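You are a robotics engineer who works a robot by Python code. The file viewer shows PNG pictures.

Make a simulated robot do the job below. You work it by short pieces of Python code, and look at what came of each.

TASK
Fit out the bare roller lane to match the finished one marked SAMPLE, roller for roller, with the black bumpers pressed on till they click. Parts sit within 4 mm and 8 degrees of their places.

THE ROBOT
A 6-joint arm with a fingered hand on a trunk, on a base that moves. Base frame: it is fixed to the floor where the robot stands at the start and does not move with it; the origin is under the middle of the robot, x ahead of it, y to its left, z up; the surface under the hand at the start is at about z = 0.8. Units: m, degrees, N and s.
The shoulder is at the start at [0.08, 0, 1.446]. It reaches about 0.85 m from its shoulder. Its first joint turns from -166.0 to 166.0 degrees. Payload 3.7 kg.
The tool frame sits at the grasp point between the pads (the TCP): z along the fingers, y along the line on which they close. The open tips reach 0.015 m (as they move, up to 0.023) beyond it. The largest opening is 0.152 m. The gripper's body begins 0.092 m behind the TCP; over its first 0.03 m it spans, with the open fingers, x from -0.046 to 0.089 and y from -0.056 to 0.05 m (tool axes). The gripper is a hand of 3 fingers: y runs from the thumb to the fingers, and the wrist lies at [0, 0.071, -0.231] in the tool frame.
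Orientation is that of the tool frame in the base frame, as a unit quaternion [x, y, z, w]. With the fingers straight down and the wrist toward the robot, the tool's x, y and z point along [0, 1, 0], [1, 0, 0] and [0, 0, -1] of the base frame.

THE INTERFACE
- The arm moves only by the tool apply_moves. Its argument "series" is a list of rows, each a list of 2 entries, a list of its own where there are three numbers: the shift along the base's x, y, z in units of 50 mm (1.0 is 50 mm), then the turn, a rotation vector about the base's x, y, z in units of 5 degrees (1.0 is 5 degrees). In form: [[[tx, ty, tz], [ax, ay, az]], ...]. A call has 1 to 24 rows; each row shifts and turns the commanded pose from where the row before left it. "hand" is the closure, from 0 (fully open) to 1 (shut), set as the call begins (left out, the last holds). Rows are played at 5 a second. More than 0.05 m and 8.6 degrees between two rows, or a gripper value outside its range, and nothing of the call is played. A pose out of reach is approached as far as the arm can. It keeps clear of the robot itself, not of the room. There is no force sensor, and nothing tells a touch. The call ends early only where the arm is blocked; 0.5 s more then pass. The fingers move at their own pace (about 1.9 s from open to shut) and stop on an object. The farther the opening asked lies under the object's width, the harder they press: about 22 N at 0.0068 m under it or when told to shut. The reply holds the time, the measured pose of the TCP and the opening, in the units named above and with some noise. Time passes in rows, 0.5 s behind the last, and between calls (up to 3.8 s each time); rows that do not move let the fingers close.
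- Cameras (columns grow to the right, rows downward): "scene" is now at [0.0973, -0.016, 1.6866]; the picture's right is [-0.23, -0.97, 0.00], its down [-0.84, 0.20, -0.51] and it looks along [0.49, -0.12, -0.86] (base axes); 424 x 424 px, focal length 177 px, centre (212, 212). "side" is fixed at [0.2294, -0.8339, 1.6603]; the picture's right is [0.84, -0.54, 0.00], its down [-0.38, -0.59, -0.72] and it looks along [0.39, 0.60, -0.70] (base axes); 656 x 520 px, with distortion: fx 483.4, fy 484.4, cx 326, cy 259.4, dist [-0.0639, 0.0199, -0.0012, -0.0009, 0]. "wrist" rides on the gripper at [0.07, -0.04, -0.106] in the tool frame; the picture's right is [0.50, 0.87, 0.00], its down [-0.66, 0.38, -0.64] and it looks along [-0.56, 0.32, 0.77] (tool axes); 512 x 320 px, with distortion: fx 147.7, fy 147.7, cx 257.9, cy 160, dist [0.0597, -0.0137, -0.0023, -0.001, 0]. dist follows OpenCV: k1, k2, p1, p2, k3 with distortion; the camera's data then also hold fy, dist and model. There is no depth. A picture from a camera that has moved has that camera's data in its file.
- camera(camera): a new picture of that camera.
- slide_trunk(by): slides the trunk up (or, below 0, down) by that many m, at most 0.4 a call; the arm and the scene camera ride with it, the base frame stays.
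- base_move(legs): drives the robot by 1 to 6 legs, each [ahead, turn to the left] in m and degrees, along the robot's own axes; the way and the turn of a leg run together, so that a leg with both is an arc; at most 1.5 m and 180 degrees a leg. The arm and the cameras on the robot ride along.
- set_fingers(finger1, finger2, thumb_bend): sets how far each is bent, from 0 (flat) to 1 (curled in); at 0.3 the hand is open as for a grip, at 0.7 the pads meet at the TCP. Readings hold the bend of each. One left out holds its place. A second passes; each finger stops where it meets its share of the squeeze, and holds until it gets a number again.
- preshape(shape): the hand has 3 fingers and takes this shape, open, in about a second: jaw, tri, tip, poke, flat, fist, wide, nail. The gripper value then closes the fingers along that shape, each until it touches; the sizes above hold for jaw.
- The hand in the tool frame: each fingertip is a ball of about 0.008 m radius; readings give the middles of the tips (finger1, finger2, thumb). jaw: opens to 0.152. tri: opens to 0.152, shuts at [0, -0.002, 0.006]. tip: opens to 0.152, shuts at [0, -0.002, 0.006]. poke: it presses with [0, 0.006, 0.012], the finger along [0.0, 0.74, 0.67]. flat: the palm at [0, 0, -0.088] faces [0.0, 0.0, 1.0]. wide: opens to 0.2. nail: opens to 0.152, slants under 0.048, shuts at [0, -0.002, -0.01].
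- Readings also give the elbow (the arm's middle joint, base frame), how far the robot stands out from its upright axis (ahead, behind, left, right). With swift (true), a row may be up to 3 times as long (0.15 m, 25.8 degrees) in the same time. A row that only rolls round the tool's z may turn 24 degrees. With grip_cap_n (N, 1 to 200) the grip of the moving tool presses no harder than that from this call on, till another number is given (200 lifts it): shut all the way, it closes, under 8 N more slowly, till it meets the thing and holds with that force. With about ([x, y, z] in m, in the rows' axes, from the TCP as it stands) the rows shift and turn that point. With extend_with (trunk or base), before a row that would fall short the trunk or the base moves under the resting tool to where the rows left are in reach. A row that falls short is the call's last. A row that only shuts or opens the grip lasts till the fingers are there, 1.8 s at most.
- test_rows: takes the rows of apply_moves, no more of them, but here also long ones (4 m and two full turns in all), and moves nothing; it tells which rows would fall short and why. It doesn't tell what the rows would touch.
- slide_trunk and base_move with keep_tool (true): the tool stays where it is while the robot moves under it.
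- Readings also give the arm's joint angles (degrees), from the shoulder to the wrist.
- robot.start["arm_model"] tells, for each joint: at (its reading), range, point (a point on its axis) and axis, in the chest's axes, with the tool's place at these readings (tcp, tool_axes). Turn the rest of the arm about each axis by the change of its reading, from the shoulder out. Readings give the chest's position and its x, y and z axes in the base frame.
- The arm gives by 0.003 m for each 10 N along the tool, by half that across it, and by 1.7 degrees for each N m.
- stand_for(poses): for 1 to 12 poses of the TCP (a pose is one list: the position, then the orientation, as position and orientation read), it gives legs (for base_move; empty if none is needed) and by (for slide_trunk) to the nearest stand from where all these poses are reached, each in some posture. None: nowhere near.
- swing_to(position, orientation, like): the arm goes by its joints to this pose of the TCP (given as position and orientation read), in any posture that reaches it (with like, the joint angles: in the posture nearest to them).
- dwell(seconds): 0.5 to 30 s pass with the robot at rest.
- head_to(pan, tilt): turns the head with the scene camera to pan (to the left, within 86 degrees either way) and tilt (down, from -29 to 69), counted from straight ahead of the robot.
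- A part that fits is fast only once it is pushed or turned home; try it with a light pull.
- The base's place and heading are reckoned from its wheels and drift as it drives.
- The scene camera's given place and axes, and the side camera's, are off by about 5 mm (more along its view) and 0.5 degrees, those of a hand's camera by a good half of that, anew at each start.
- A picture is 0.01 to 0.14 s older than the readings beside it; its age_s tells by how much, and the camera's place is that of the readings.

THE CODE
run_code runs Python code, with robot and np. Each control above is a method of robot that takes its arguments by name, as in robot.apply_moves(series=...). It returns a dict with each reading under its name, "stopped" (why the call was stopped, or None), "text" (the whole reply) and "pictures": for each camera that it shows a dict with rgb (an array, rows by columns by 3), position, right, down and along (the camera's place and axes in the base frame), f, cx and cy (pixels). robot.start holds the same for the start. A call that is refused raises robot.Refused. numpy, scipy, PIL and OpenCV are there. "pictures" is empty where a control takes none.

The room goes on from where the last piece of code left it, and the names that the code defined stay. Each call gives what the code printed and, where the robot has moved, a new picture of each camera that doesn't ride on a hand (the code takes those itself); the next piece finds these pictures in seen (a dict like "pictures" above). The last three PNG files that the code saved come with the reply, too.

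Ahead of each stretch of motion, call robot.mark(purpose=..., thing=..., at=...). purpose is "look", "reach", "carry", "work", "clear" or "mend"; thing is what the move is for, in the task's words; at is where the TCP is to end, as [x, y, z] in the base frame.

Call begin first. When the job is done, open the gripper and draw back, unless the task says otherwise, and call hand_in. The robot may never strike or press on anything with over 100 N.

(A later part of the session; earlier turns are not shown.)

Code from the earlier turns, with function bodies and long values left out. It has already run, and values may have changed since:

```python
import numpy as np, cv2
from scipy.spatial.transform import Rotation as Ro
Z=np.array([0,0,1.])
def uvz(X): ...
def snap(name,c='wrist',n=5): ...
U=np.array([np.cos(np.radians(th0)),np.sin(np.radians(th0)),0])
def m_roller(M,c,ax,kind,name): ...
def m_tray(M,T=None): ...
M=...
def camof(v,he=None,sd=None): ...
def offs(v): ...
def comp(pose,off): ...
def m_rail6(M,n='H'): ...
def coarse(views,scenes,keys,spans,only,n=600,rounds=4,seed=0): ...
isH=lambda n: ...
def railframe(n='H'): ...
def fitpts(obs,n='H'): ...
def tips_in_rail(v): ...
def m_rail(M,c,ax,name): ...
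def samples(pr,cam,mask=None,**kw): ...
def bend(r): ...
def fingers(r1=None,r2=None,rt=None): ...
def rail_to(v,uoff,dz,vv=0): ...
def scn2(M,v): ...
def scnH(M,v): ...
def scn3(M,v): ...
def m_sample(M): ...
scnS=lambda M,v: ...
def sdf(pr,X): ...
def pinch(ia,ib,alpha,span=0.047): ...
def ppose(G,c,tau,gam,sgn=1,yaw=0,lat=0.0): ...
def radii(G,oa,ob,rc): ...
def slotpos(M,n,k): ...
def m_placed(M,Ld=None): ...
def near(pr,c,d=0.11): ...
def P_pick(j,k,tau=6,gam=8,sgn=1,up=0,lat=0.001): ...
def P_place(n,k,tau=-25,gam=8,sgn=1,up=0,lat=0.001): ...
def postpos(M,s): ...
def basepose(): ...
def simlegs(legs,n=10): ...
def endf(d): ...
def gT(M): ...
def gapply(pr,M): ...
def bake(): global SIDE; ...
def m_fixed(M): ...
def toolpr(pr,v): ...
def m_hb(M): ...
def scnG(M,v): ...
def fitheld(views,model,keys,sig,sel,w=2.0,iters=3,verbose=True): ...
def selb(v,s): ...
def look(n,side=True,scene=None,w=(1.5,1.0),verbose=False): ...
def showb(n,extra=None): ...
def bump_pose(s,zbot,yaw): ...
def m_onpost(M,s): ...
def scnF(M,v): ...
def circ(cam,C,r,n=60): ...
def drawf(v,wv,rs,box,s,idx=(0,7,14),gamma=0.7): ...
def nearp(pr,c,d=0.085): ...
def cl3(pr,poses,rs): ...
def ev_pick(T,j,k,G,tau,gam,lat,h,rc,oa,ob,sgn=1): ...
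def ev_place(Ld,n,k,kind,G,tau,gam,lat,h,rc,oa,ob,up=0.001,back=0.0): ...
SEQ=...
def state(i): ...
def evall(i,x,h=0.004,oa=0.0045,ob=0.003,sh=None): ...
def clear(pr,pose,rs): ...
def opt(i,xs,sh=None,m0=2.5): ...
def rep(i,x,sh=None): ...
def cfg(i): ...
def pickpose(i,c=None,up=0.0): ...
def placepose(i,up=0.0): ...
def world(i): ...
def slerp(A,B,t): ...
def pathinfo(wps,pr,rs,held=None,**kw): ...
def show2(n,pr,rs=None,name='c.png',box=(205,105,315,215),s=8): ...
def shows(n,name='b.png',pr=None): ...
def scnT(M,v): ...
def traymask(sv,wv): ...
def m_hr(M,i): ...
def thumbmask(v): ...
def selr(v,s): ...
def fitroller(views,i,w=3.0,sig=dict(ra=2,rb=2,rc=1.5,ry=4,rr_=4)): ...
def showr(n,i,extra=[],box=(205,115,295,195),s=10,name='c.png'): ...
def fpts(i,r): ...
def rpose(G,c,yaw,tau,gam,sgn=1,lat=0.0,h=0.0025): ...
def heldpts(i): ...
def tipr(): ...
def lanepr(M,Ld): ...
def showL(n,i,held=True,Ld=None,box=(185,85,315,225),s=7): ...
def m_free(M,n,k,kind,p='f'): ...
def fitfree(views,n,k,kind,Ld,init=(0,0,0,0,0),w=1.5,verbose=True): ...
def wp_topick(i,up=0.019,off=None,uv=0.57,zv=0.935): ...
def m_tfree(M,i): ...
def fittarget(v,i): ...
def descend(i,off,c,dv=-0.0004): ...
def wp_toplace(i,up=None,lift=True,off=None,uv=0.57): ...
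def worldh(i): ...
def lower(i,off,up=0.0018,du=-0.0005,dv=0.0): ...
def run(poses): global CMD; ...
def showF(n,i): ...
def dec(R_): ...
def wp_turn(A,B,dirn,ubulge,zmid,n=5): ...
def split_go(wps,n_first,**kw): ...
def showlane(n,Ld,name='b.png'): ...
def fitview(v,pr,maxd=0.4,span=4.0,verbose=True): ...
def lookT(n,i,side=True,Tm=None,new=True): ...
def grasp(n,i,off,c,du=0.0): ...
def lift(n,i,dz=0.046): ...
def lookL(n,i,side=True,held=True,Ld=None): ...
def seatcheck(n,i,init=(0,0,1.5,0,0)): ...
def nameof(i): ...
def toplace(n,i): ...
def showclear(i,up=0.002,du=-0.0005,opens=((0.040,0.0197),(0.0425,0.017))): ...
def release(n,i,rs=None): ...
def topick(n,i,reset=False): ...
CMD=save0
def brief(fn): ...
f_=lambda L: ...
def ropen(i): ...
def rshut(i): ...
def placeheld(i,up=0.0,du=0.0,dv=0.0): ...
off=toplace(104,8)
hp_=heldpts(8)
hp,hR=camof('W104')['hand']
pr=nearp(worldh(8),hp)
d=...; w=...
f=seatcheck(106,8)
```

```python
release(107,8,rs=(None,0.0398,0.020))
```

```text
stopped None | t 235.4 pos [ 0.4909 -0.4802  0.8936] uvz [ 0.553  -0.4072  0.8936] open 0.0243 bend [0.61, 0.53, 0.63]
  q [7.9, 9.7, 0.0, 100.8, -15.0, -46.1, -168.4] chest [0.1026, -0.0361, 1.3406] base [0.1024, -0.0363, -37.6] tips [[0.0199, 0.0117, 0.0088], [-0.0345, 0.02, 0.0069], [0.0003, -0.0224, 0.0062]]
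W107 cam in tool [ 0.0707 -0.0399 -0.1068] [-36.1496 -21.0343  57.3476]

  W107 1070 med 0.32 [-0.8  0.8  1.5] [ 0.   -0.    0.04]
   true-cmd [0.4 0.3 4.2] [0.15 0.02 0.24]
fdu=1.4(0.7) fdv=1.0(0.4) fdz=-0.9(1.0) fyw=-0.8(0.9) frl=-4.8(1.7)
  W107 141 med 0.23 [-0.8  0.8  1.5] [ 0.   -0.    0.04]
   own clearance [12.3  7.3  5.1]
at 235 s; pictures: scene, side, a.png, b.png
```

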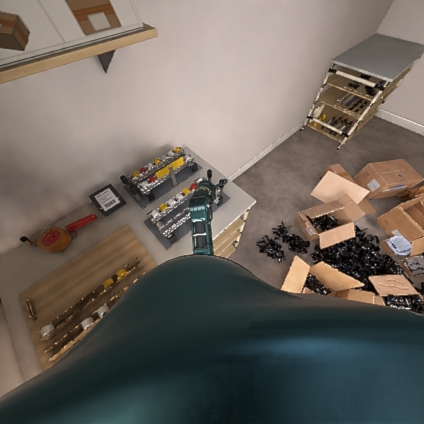

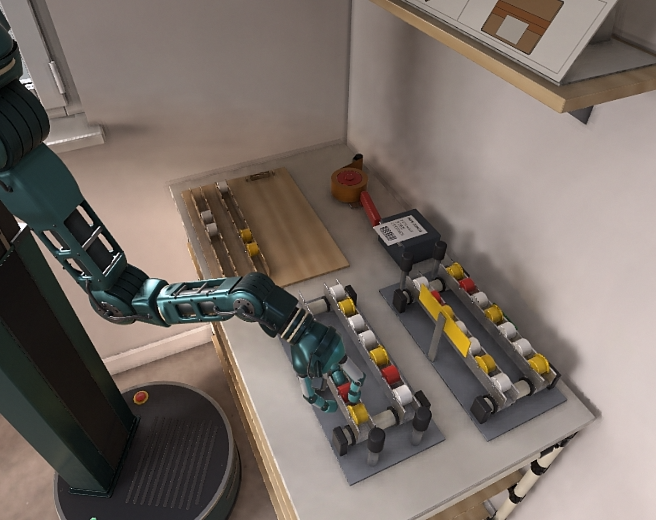

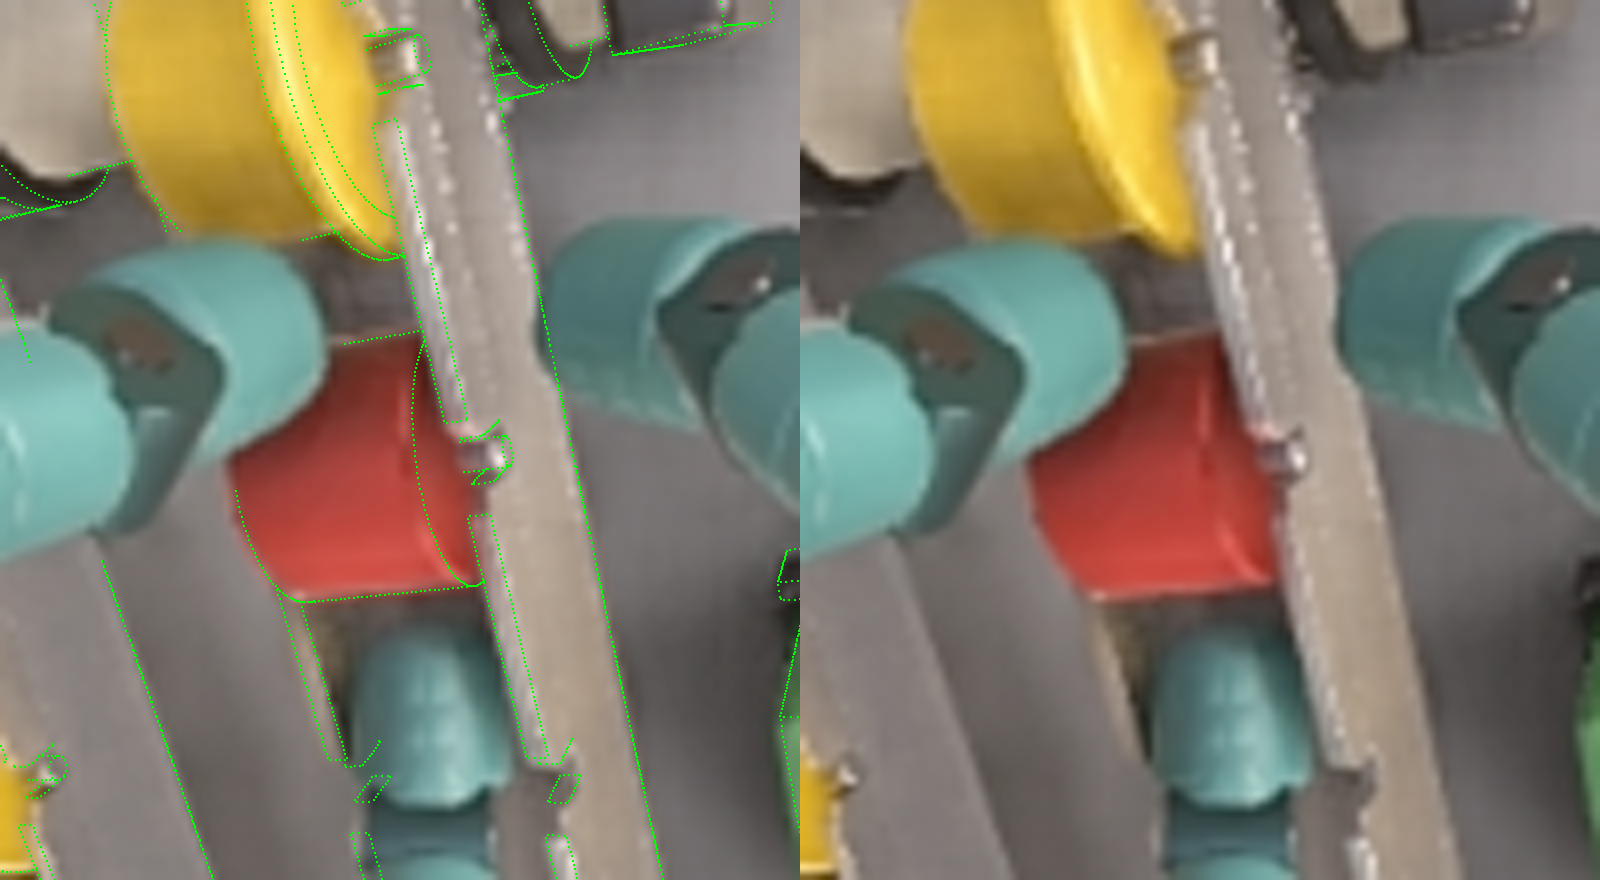

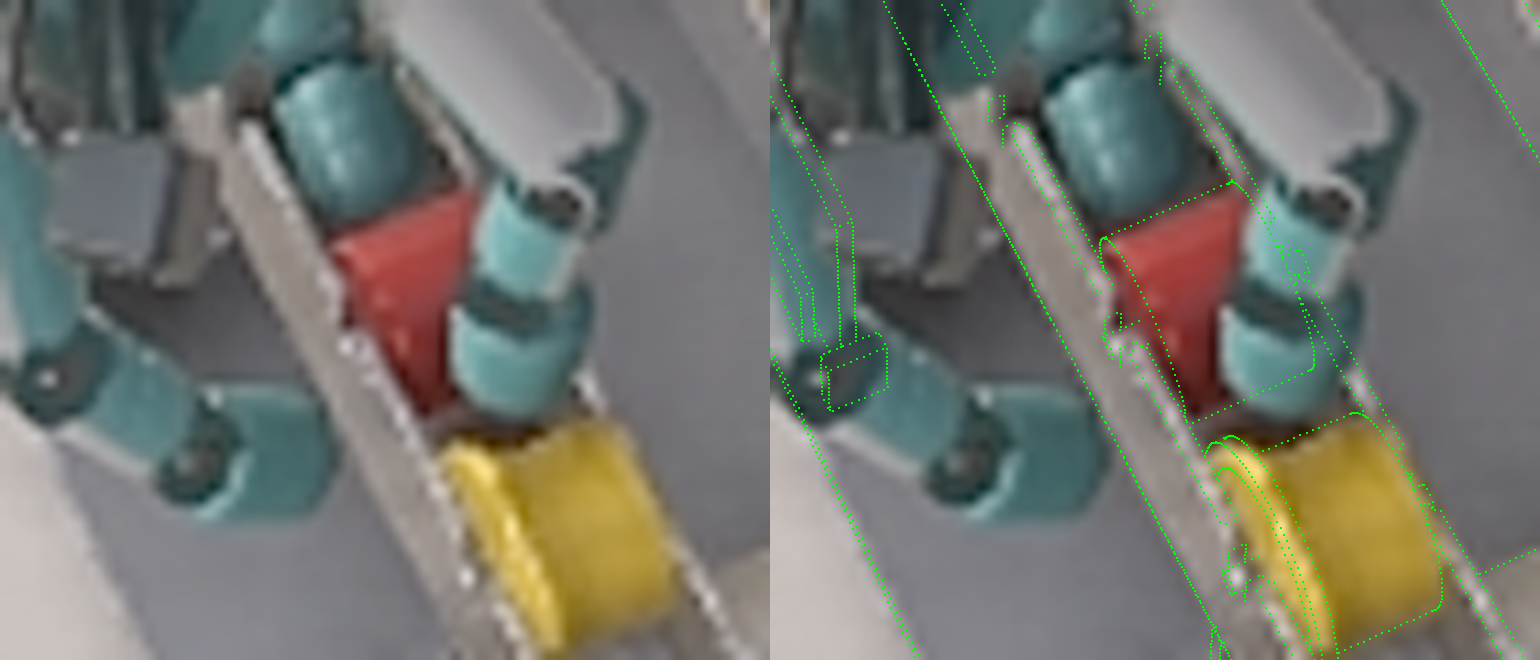

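```python
off,c=topick(108,9)
```

```text
arm [3, 2, 6, 10, 13, 12, 12, 12, 12, 12, 13, 11, 8, 6, 4, 3, 5, 6]
   clear [5, 19, 34, 38, 34, 31, 28, 36, 40, 64, 59, 45, 45, 45, 32, 22, 12, 7]
   rows 18 q4 min 100 q6 min -112 max -48 q7 -170..-90 maxstep 8 elbow z 1.00
stopped None | t 239.4 pos [0.4883 0.1232 0.8576] uvz [0.4664 0.19   0.8576] open 0.0243 bend [0.61, 0.53, 0.63]
  q [-85.3, 12.5, 0.0, 99.1, -48.5, -109.3, -90.3] chest [0.1026, -0.0361, 1.3407] base [0.1024, -0.0363, -37.6] tips [[0.0199, 0.0117, 0.0088], [-0.0359, 0.0199, 0.006], [0.0003, -0.0224, 0.0062]]
   err mm [2.5 1.5 2.1] deg [-0.   -0.22  0.14]
W108 cam in tool [ 0.0709 -0.0401 -0.1075] [-36.131  -20.9236  57.4803]

  W108 945 med 0.23 [ 0.  -0.9  1.1] [0.04 0.01 0.28]
   true-cmd [2.1 0.1 3.8] [-0.03 -0.21  0.39]
   true-wanted [ 3.1  1.7 19.8] [-0.03 -0.21  0.39]
fdu=0.6(0.2) fdv=0.1(0.2) fyw=-0.1(0.9)
  W108 127 med 0.14 [ 0.  -0.9  1.1] [0.04 0.01 0.28]
   open radii [23.1 41.  22.4] clear [(9.2, 'twall:0'), (2.4, 't04:4'), (0.9, 'twall:2')]
at 239 s; pictures: scene, side, c.png, b.png
```

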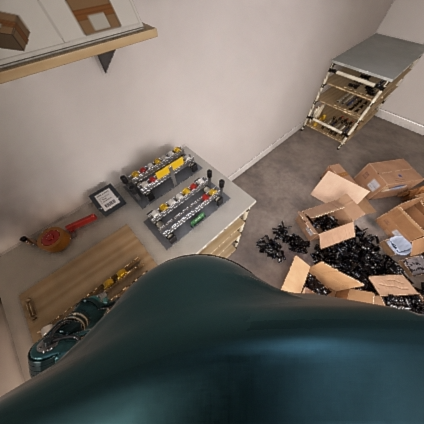

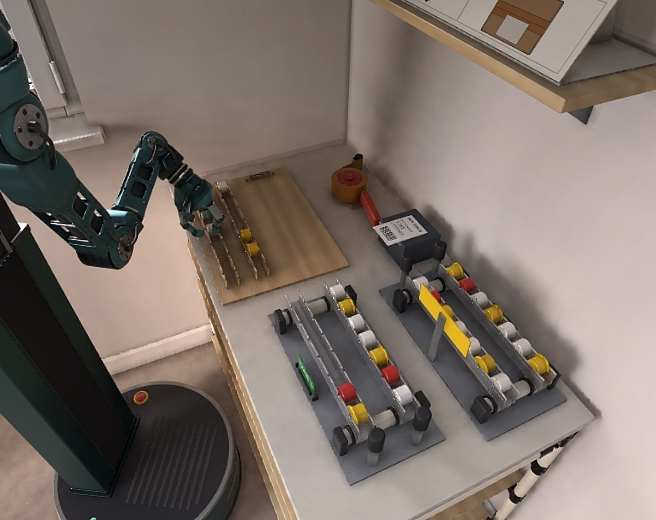

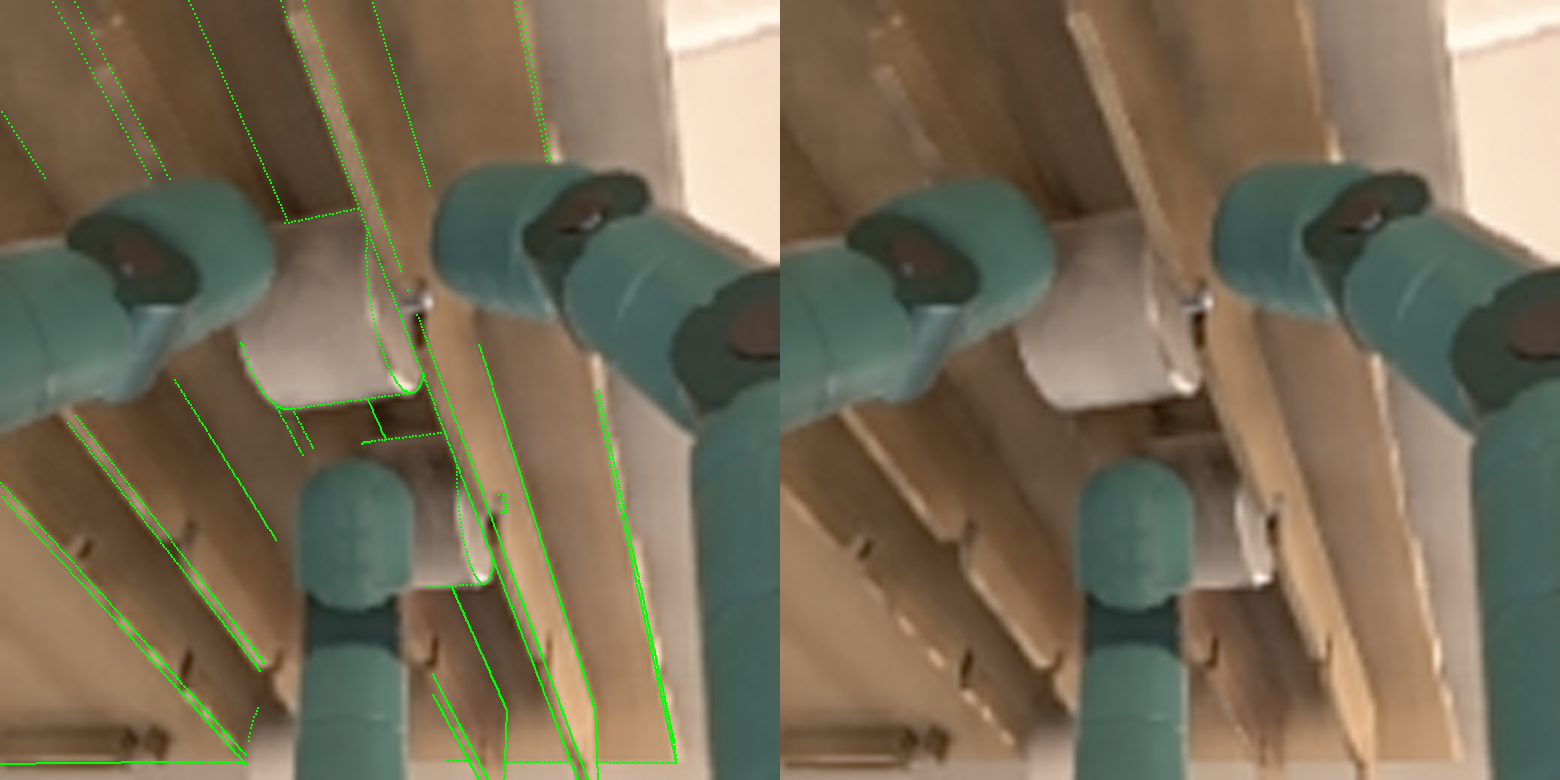

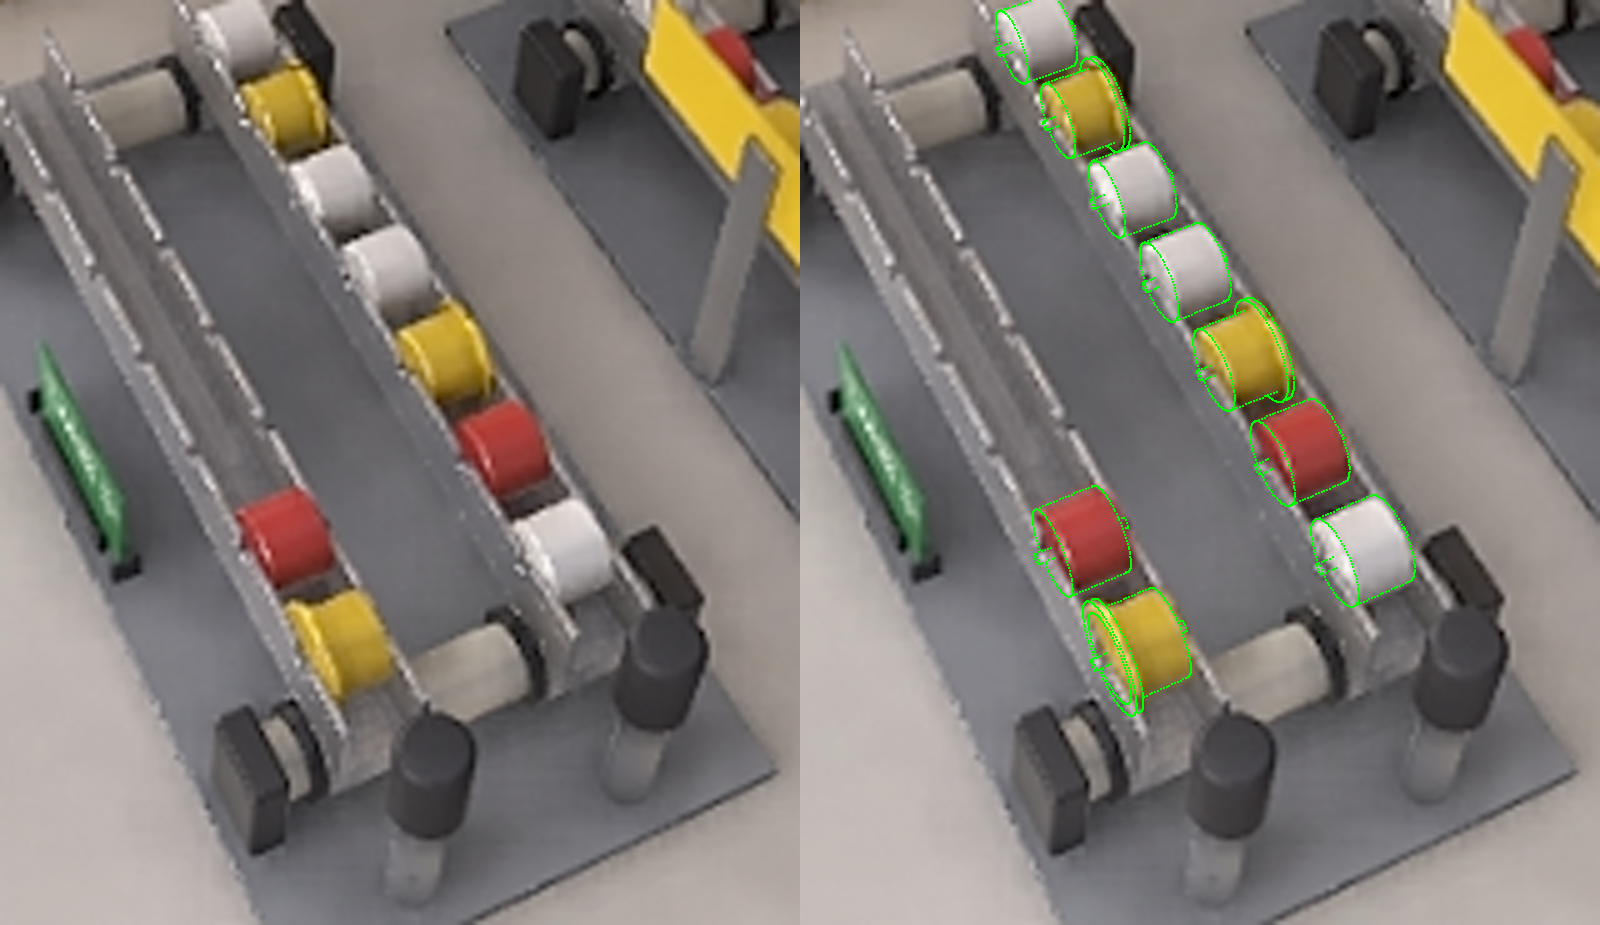

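```python
def rshut(i):
    G=cfg(i)[0]; return None,G['ra']-0.006,G['rb']-0.0028
grasp(109,9,off,c-U*0.0006)
```

```text
rows 3 q4 min 97 q6 min -109 max -107 q7 -89..-87 maxstep 2 elbow z 1.01
stopped None | t 240.3 pos [0.4851 0.122  0.839 ] uvz [0.4634 0.1883 0.839 ] open 0.0243 bend [0.61, 0.53, 0.63]
  q [-85.3, 11.2, 0.0, 96.7, -47.1, -107.2, -86.8] chest [0.1028, -0.0359, 1.3406] base [0.1024, -0.0363, -37.6] tips [[0.0199, 0.0117, 0.0088], [-0.0359, 0.0199, 0.006], [0.0003, -0.0224, 0.0062]]
   err mm [2.6 1.4 3.3] deg [ 0.12 -0.12  0.04]
W109 cam in tool [ 0.072  -0.0407 -0.1061] [-36.4575 -20.941   57.504 ]

  W109 960 med 0.23 [-0.7 -1.2  0.2] [0.07 0.05 0.23]
   true-cmd [ 1.3 -0.5  3.5] [ 0.31 -0.05  0.26]
   true-wanted [-0.8 -0.4 -0.3] [ 0.34  0.17 -0.13]
   vs roller [-0.8 -0.5 -0.3]
stopped None | t 241.6 pos [0.4848 0.1225 0.8367] uvz [0.463  0.1888 0.8367] open 0.0194 bend [0.61, 0.56, 0.66]
  q [-85.3, 11.3, 0.0, 96.6, -47.1, -107.2, -86.8] chest [0.1029, -0.0357, 1.3406] base [0.1024, -0.0363, -37.6] tips [[0.0199, 0.0117, 0.0088], [-0.0296, 0.0186, 0.0065], [0.0005, -0.0169, 0.0062]]
   radii [23.1 35.  16.9]
W110 cam in tool [ 0.0706 -0.0399 -0.1082] [-36.4421 -20.8004  57.4788]
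at 242 s; pictures: scene, side, c.png, a.png
```

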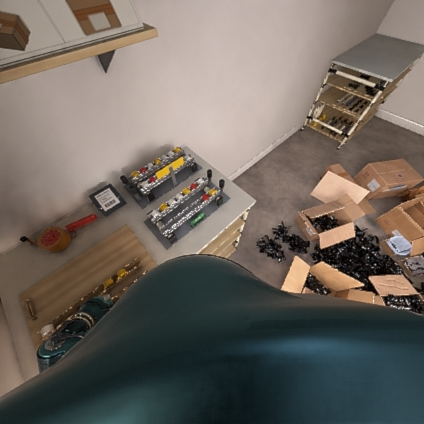

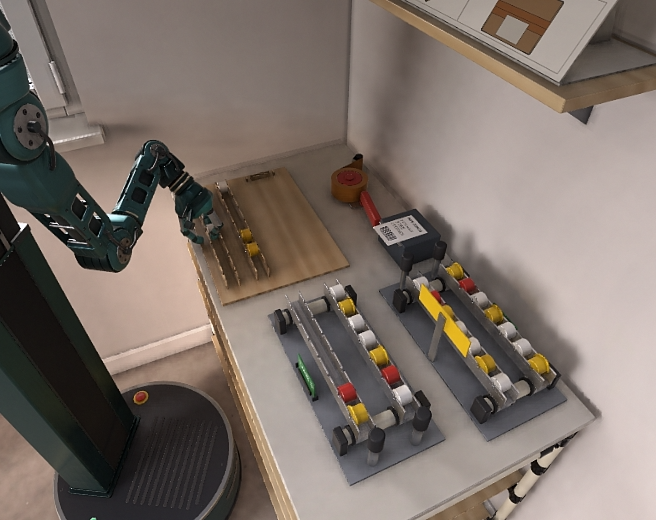

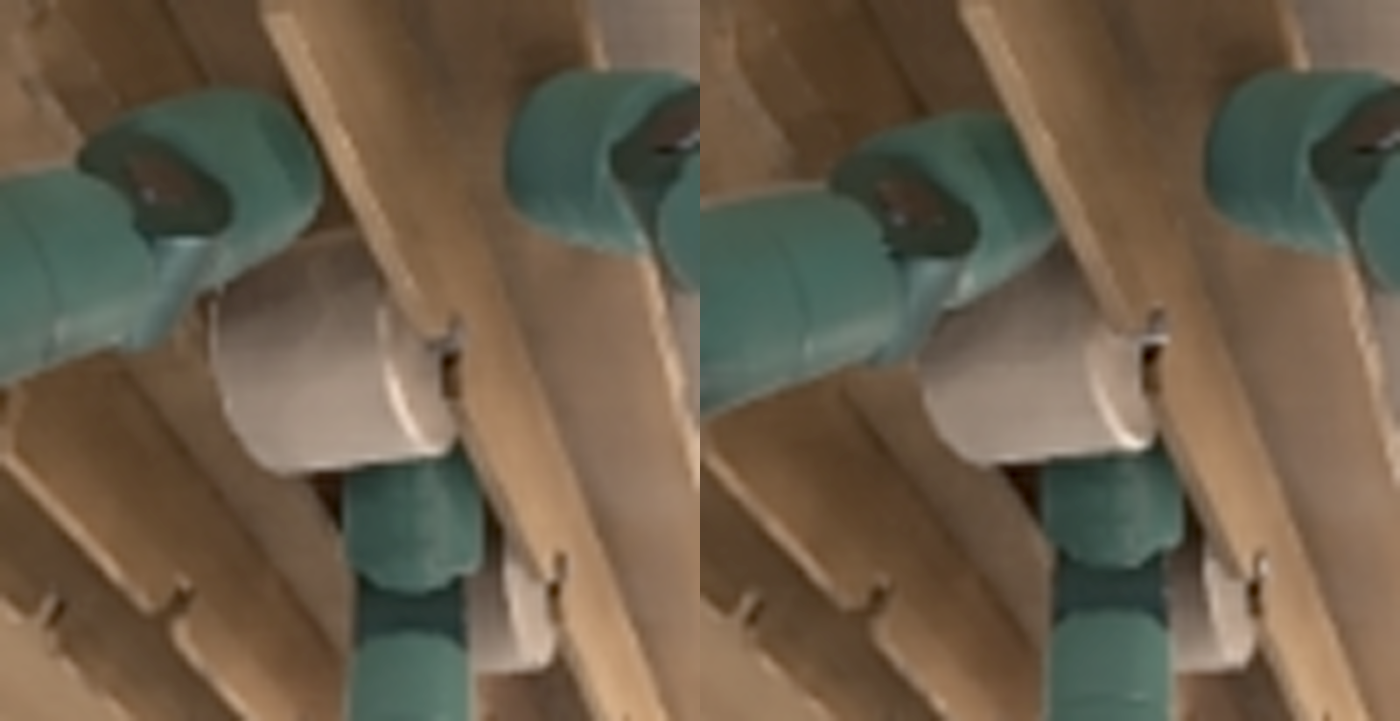

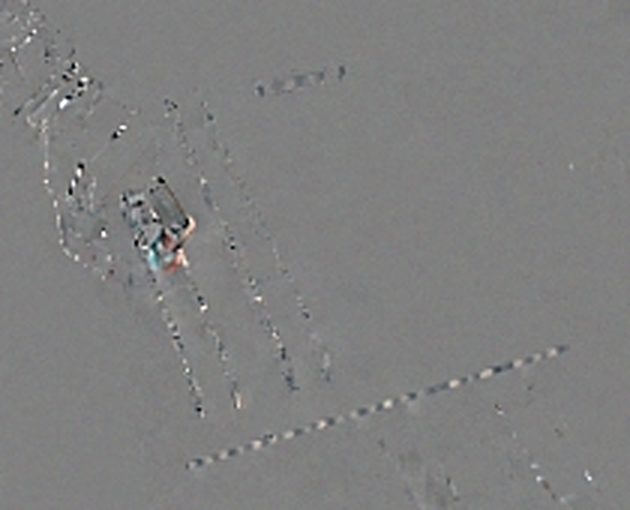

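```python
lift(111,9); showclear(9,opens=((0.040,0.0215),(0.041,0.020)))
```

```text
rows 4 q4 min 97 q6 min -114 max -108 q7 -94..-87 maxstep 4 elbow z 1.01
stopped None | t 242.8 pos [0.4837 0.1217 0.8834] uvz [0.4621 0.1878 0.8834] open 0.0194 bend [0.61, 0.56, 0.66]
  q [-85.3, 13.0, 0.0, 104.4, -49.7, -113.6, -94.4] chest [0.1028, -0.0358, 1.3406] base [0.1024, -0.0363, -37.6] tips [[0.0199, 0.0117, 0.0088], [-0.0291, 0.0173, 0.0061], [0.0005, -0.0169, 0.0062]]
   err mm [1.3 0.9 1.7] deg [ 0.3   0.08 -0.06]
W111 cam in tool [ 0.0718 -0.041  -0.1066] [-36.3182 -20.9415  57.346 ]
ra=-0.0(0.2) rb=-1.3(0.3) rc=0.2(0.3) ry=-0.3(0.3) rr_=1.3(0.3) n [240] med 0.26
   radii [23.1 33.9 16.9]
shut [(10.0, 'Aslot'), (3.2, 'Alow'), (4.4, 'rA1')] arm 7.1
open 0.04 0.0215 [(10.0, 'Aslot'), (4.4, 'Aslot'), (2.6, 'rA1')] own [13.3, 3.0, 2.3]
open 0.041 0.02 [(10.0, 'Aslot'), (4.1, 'Awall'), (3.2, 'rA1')] own [13.3, 3.9, 1.2]
at 243 s; pictures: scene, side, a.png
```

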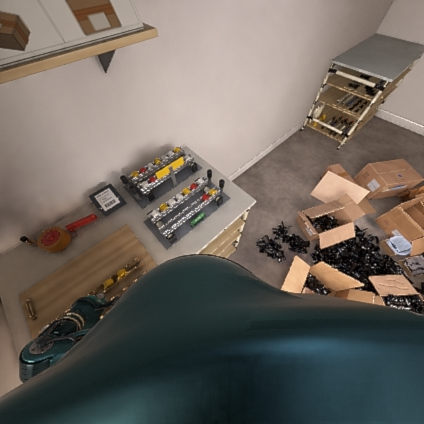

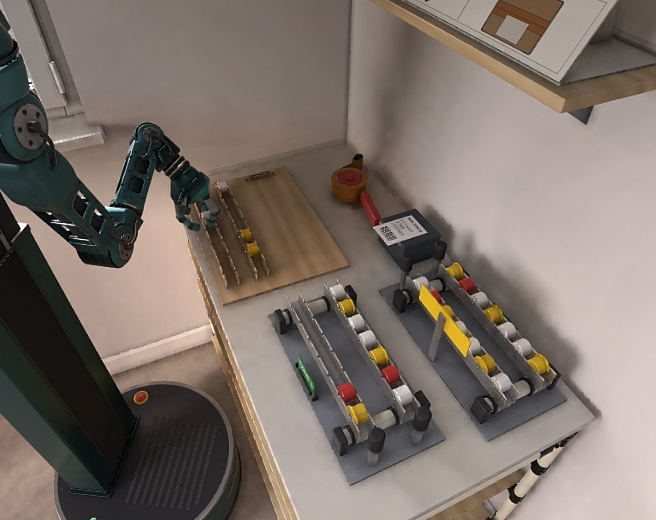

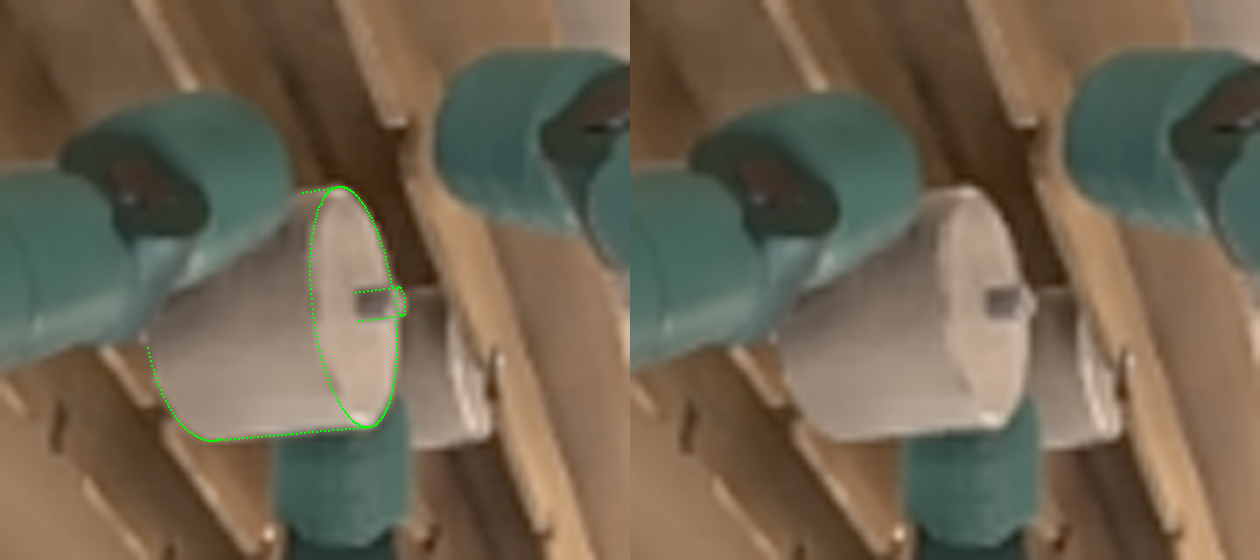

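```python
print([p[4] for p in worldh(9)])
off=toplace(112,9); showclear(9,opens=((0.040,0.0215),(0.041,0.020)))
```

```text
['board', 'twall', 'twall', 'twall', 'twall', 't04', 't04a', 't16', 't16a', 't11', 't11a', 't11f', 't12', 't12a', 't12f', 'plate', 'tube', 'support', 'ring', 'ring', 'support', 'ring', 'ring', 'post-1', 'pin-1', 'holder', 'hstop', 'tube', 'support', 'ring', 'ring', 'support', 'ring', 'ring', 'post1', 'pin1', 'holder', 'hstop', 'Afloor', 'Alow', 'Awall', 'Awall', 'Awall', 'Awall', 'Awall', 'Awall', 'Awall', 'Awall', 'Aslot', 'Aslot', 'Aslot', 'Aslot', 'Aslot', 'Aslot', 'Aslot', 'Aslot', 'Alug', 'Alug', 'Alow', 'Awall', 'Awall', 'Awall', 'Awall', 'Awall', 'Awall', 'Awall', 'Awall', 'Aslot', 'Aslot', 'Aslot', 'Aslot', 'Aslot', 'Aslot', 'Aslot', 'Aslot', 'Alug', 'Alug', 'Bfloor', 'Blow', 'Bwall', 'Bwall', 'Bwall', 'Bwall', 'Bwall', 'Bwall', 'Bwall', 'Bwall', 'Bslot', 'Bslot', 'Bslot', 'Bslot', 'Bslot', 'Bslot', 'Bslot', 'Bslot', 'Blug', 'Blug', 'Blow', 'Bwall', 'Bwall', 'Bwall', 'Bwall', 'Bwall', 'Bwall', 'Bwall', 'Bwall', 'Bslot', 'Bslot', 'Bslot', 'Bslot', 'Bslot', 'Bslot', 'Bslot', 'Bslot', 'Blug', 'Blug', 'label', 'bump1', 'bump-1', 'rB0', 'rB0a', 'rB1', 'rB1a', 'rB2', 'rB2a', 'rB2f', 'rB3', 'rB3a', 'rB4', 'rB4a', 'rB5', 'rB5a', 'rB5f', 'rB6', 'rB6a', 'rA0', 'rA0a', 'rA0f', 'rA1', 'rA1a']
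   arm [2, 4, 7, 10, 13, 15, 15, 14, 14, 13, 13, 11, 7, 5, 4, 5]
   clear [26, 29, 37, 43, 61, 69, 68, 41, 30, 30, 31, 31, 27, 20, 10, 4]
   rows 16 q4 min 106 q6 min -113 max -58 q7 -168..-98 maxstep 7 elbow z 1.00
stopped None | t 246.3 pos [ 0.4975 -0.4383  0.9144] uvz [ 0.5537 -0.3648  0.9144] open 0.0194 bend [0.61, 0.56, 0.66]
  q [1.0, 9.3, 0.0, 108.1, -20.9, -58.3, -166.6] chest [0.1025, -0.0359, 1.3406] base [0.1024, -0.0363, -37.6] tips [[0.0199, 0.0117, 0.0088], [-0.0291, 0.0173, 0.0061], [0.0005, -0.0169, 0.0062]]
   err mm [1.8 0.6 0.8] deg [ 0.18 -0.05  0.08]
W112 cam in tool [ 0.0708 -0.0389 -0.1076] [-36.2973 -20.7393  57.4525]
ra=0.8(0.2) rb=-0.2(0.3) rc=-0.8(0.3) ry=0.1(0.4) rr_=2.8(0.3) n [230] med 0.36

  W112 1194 med 0.28 [-0.9  0.   1.2] [ 0.06 -0.03  0.04]
   true-cmd [-0.1  1.   2.5] [0.23 0.03 0.12]
   roller-seat [-0.5  1.6 28.2] yaw -0.2 roll 1.6
shut [(10.6, 'Aslot'), (2.8, 'Alow'), (4.4, 'rA1')] arm 7.4
open 0.04 0.0215 [(10.6, 'Aslot'), (4.5, 'Aslot'), (2.7, 'rA1')] own [14.0, 2.6, 3.1]
open 0.041 0.02 [(10.6, 'Aslot'), (4.8, 'Aslot'), (3.2, 'rA1')] own [14.0, 3.5, 2.0]
at 246 s; pictures: scene, side, c.png, b.png
```

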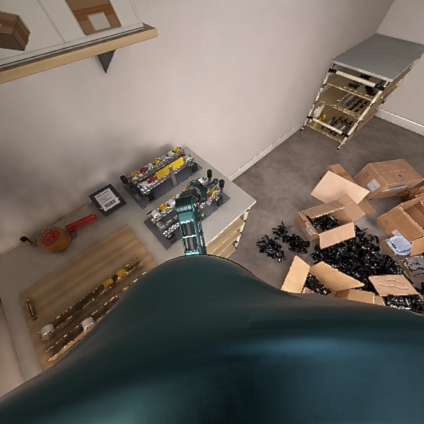

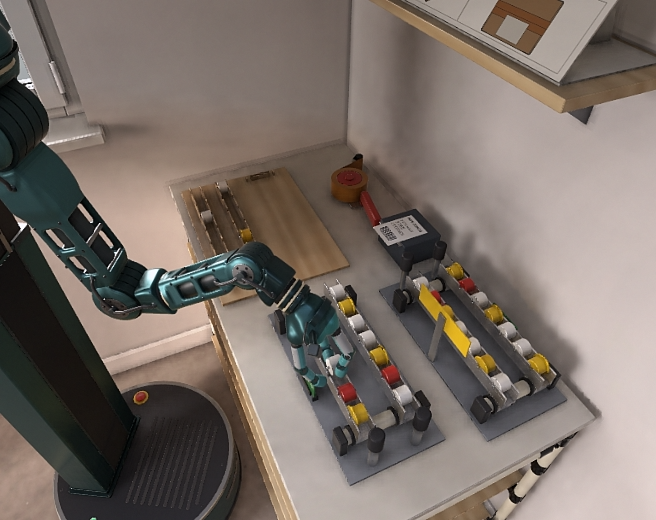

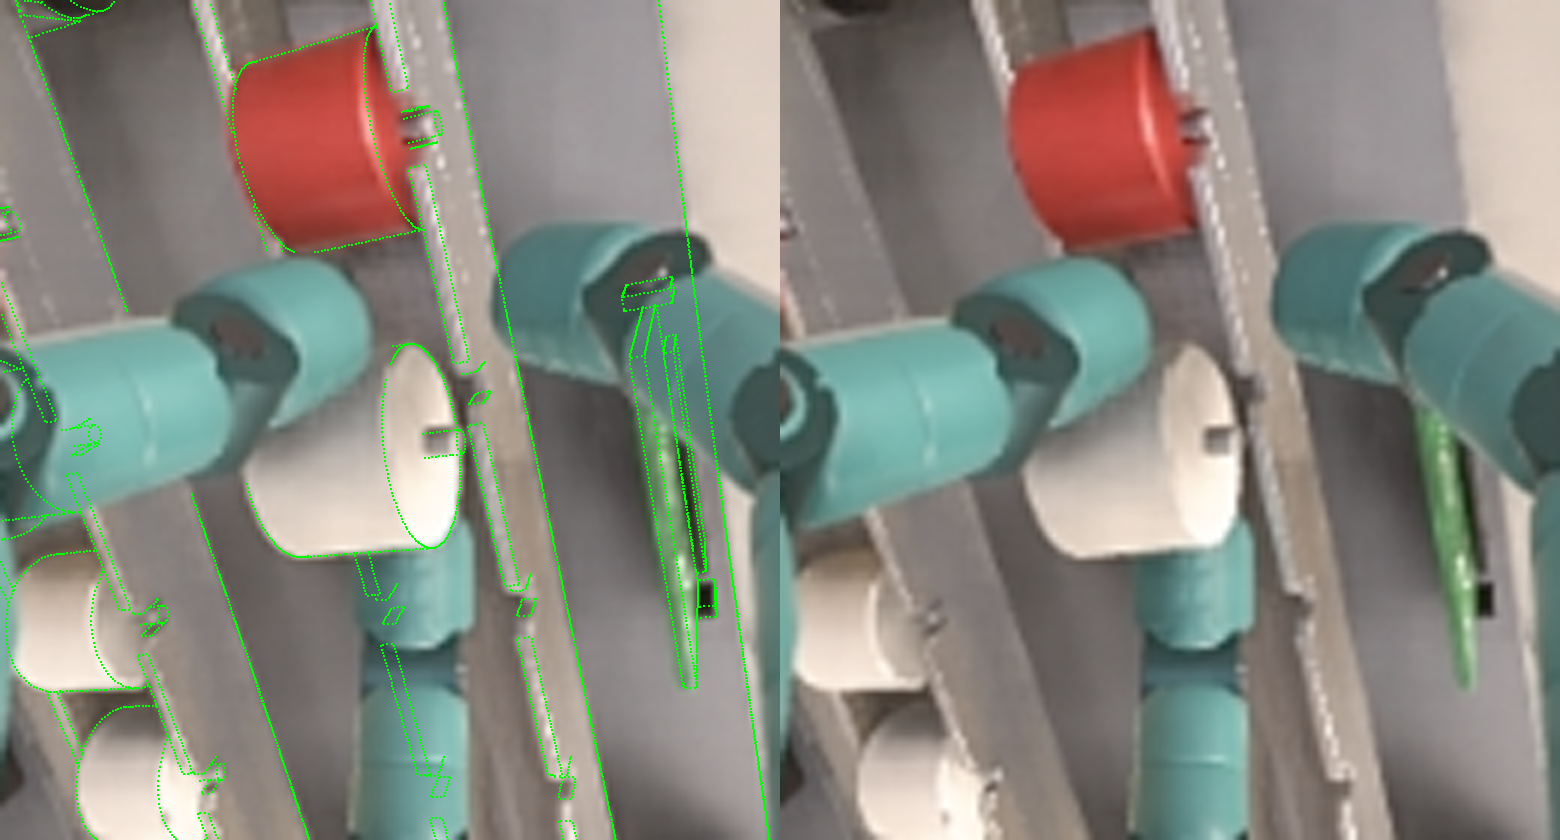

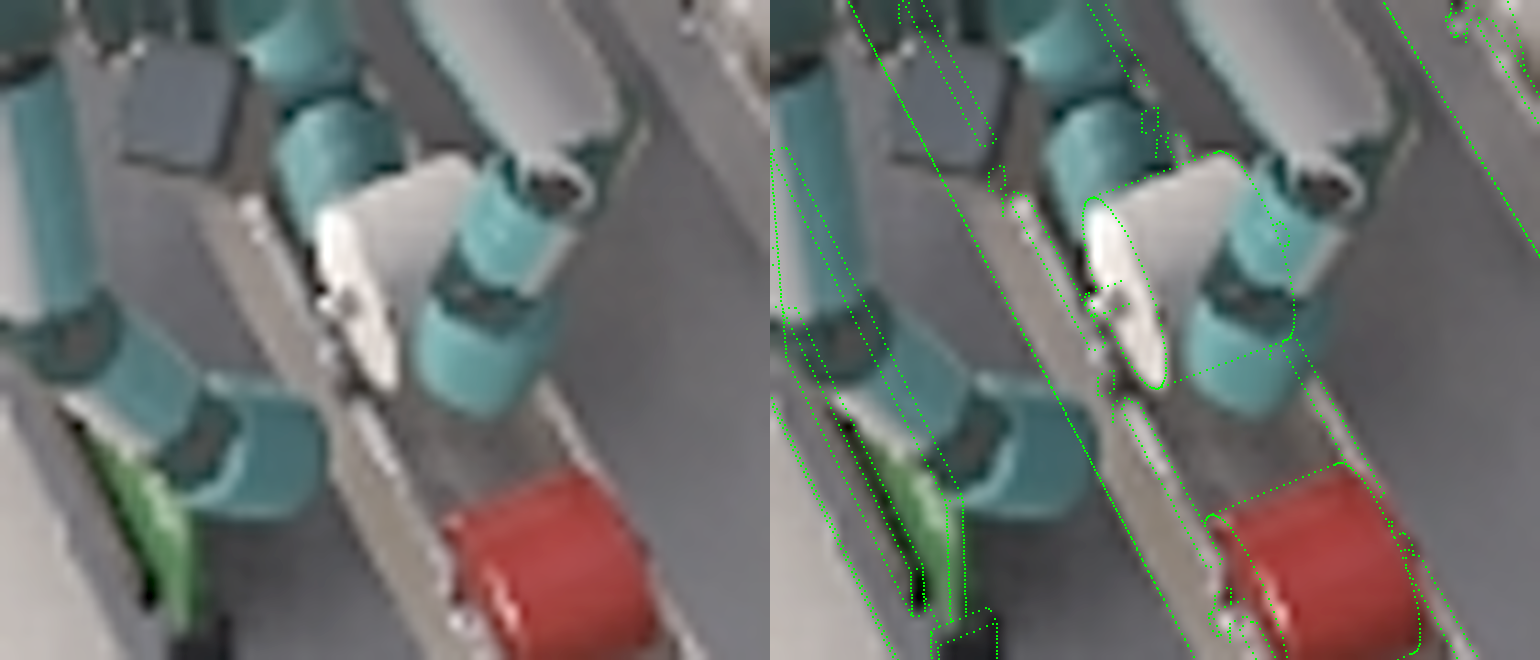

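```python
Qt=placeheld(9,0.002); print('label',f_(clear([p for p in worldh(9) if p[4]=='label'],Qt,tipr())))
lower(9,off,du=-0.0005,up=0.0018,dv=-0.0005); f=seatcheck(113,9); print(f)
Qt=placeheld(9,0.002,du=-0.0005); pr=nearp(worldh(9),Qt[0]); me=m_roller(M,*slotpos(M,*SEQ[9][1]),SEQ[9][2],'me')
P=pickpose(10); prT=nearp(m_tray(M,state(10)[0]),P[0])
for rs in ([0.019,0.0405,0.021],[0.0175,0.0405,0.021],[0.0165,0.0405,0.021],[0.0155,0.0405,0.021]):
    print(rs,'lane',f_(cl3(pr,[(Qt[0]+Z*z,Qt[1]) for z in (0,0.003,0.006,0.009)],rs)),'own',[round(x[0],1) for x in cl3(me,[(Qt[0]+Z*z,Qt[1]) for z in (0,0.003,0.006,0.009)],rs)],'pick',f_(cl3(prT,[(P[0]+Z*z,P[1]) for z in (0,0.004,0.008)],rs)))
```

```text
label [(25.8, 'label'), (35.1, 'label'), (50.8, 'label')]
   move [  0.1  -1.8 -27.3] arm 7.7 [(10.1, 'Aslot'), (3.3, 'Alow'), (4.3, 'rA1')] [(10.1, 'Aslot'), (4.4, 'Aslot'), (2.6, 'rA1')]
stopped None | t 247.8 pos [ 0.4961 -0.4399  0.8877] uvz [ 0.5525 -0.3666  0.8877] open 0.0191 bend [0.61, 0.56, 0.66]
  q [1.7, 7.2, 0.0, 104.2, -21.5, -51.2, -164.1] chest [0.1028, -0.0358, 1.3406] base [0.1024, -0.0363, -37.6] tips [[0.0199, 0.0117, 0.0088], [-0.0291, 0.0173, 0.0061], [0.0005, -0.0169, 0.0062]]
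   err mm [0.6 0.6 1.4]
W113 cam in tool [ 0.0701 -0.0399 -0.1072] [-36.3731 -20.9914  57.2667]

  W113 1096 med 0.27 [-0.7  0.5  1.9] [ 0.03 -0.11  0.08]
   true-cmd [-0.3  1.5  3.8] [0.01 0.05 0.17]
fdu=-0.1(0.7) fdv=0.4(0.5) fdz=2.8(1.0) fyw=-0.1(0.9) frl=-0.8(1.3)
  W113 136 med 0.13 [-0.7  0.5  1.9] [ 0.03 -0.11  0.08]
[-0.114   0.3666  2.7578 -0.0665 -0.8127]
[0.019, 0.0405, 0.021] lane [(6.7, 'Awall:0'), (4.7, 'Aslot:5'), (2.9, 'rA1:0')] own [10.5, 3.0, 2.8] pick [(2.9, 'twall:7'), (2.8, 't12:4'), (1.5, 'twall:2')]
[0.0175, 0.0405, 0.021] lane [(5.2, 'Awall:0'), (4.7, 'Aslot:5'), (2.9, 'rA1:0')] own [9.3, 3.0, 2.8] pick [(3.7, 'twall:0'), (2.8, 't12:4'), (1.5, 'twall:2')]
[0.0165, 0.0405, 0.021] lane [(4.3, 'Awall:0'), (4.7, 'Aslot:5'), (2.9, 'rA1:0')] own [8.5, 3.0, 2.8] pick [(2.7, 'twall:0'), (2.8, 't12:4'), (1.5, 'twall:2')]
[0.0155, 0.0405, 0.021] lane [(3.3, 'Awall:0'), (4.7, 'Aslot:5'), (2.9, 'rA1:0')] own [7.7, 3.0, 2.8] pick [(1.8, 'twall:0'), (2.8, 't12:4'), (1.5, 'twall:2')]
at 248 s; pictures: scene, side, c.png, b.png
```

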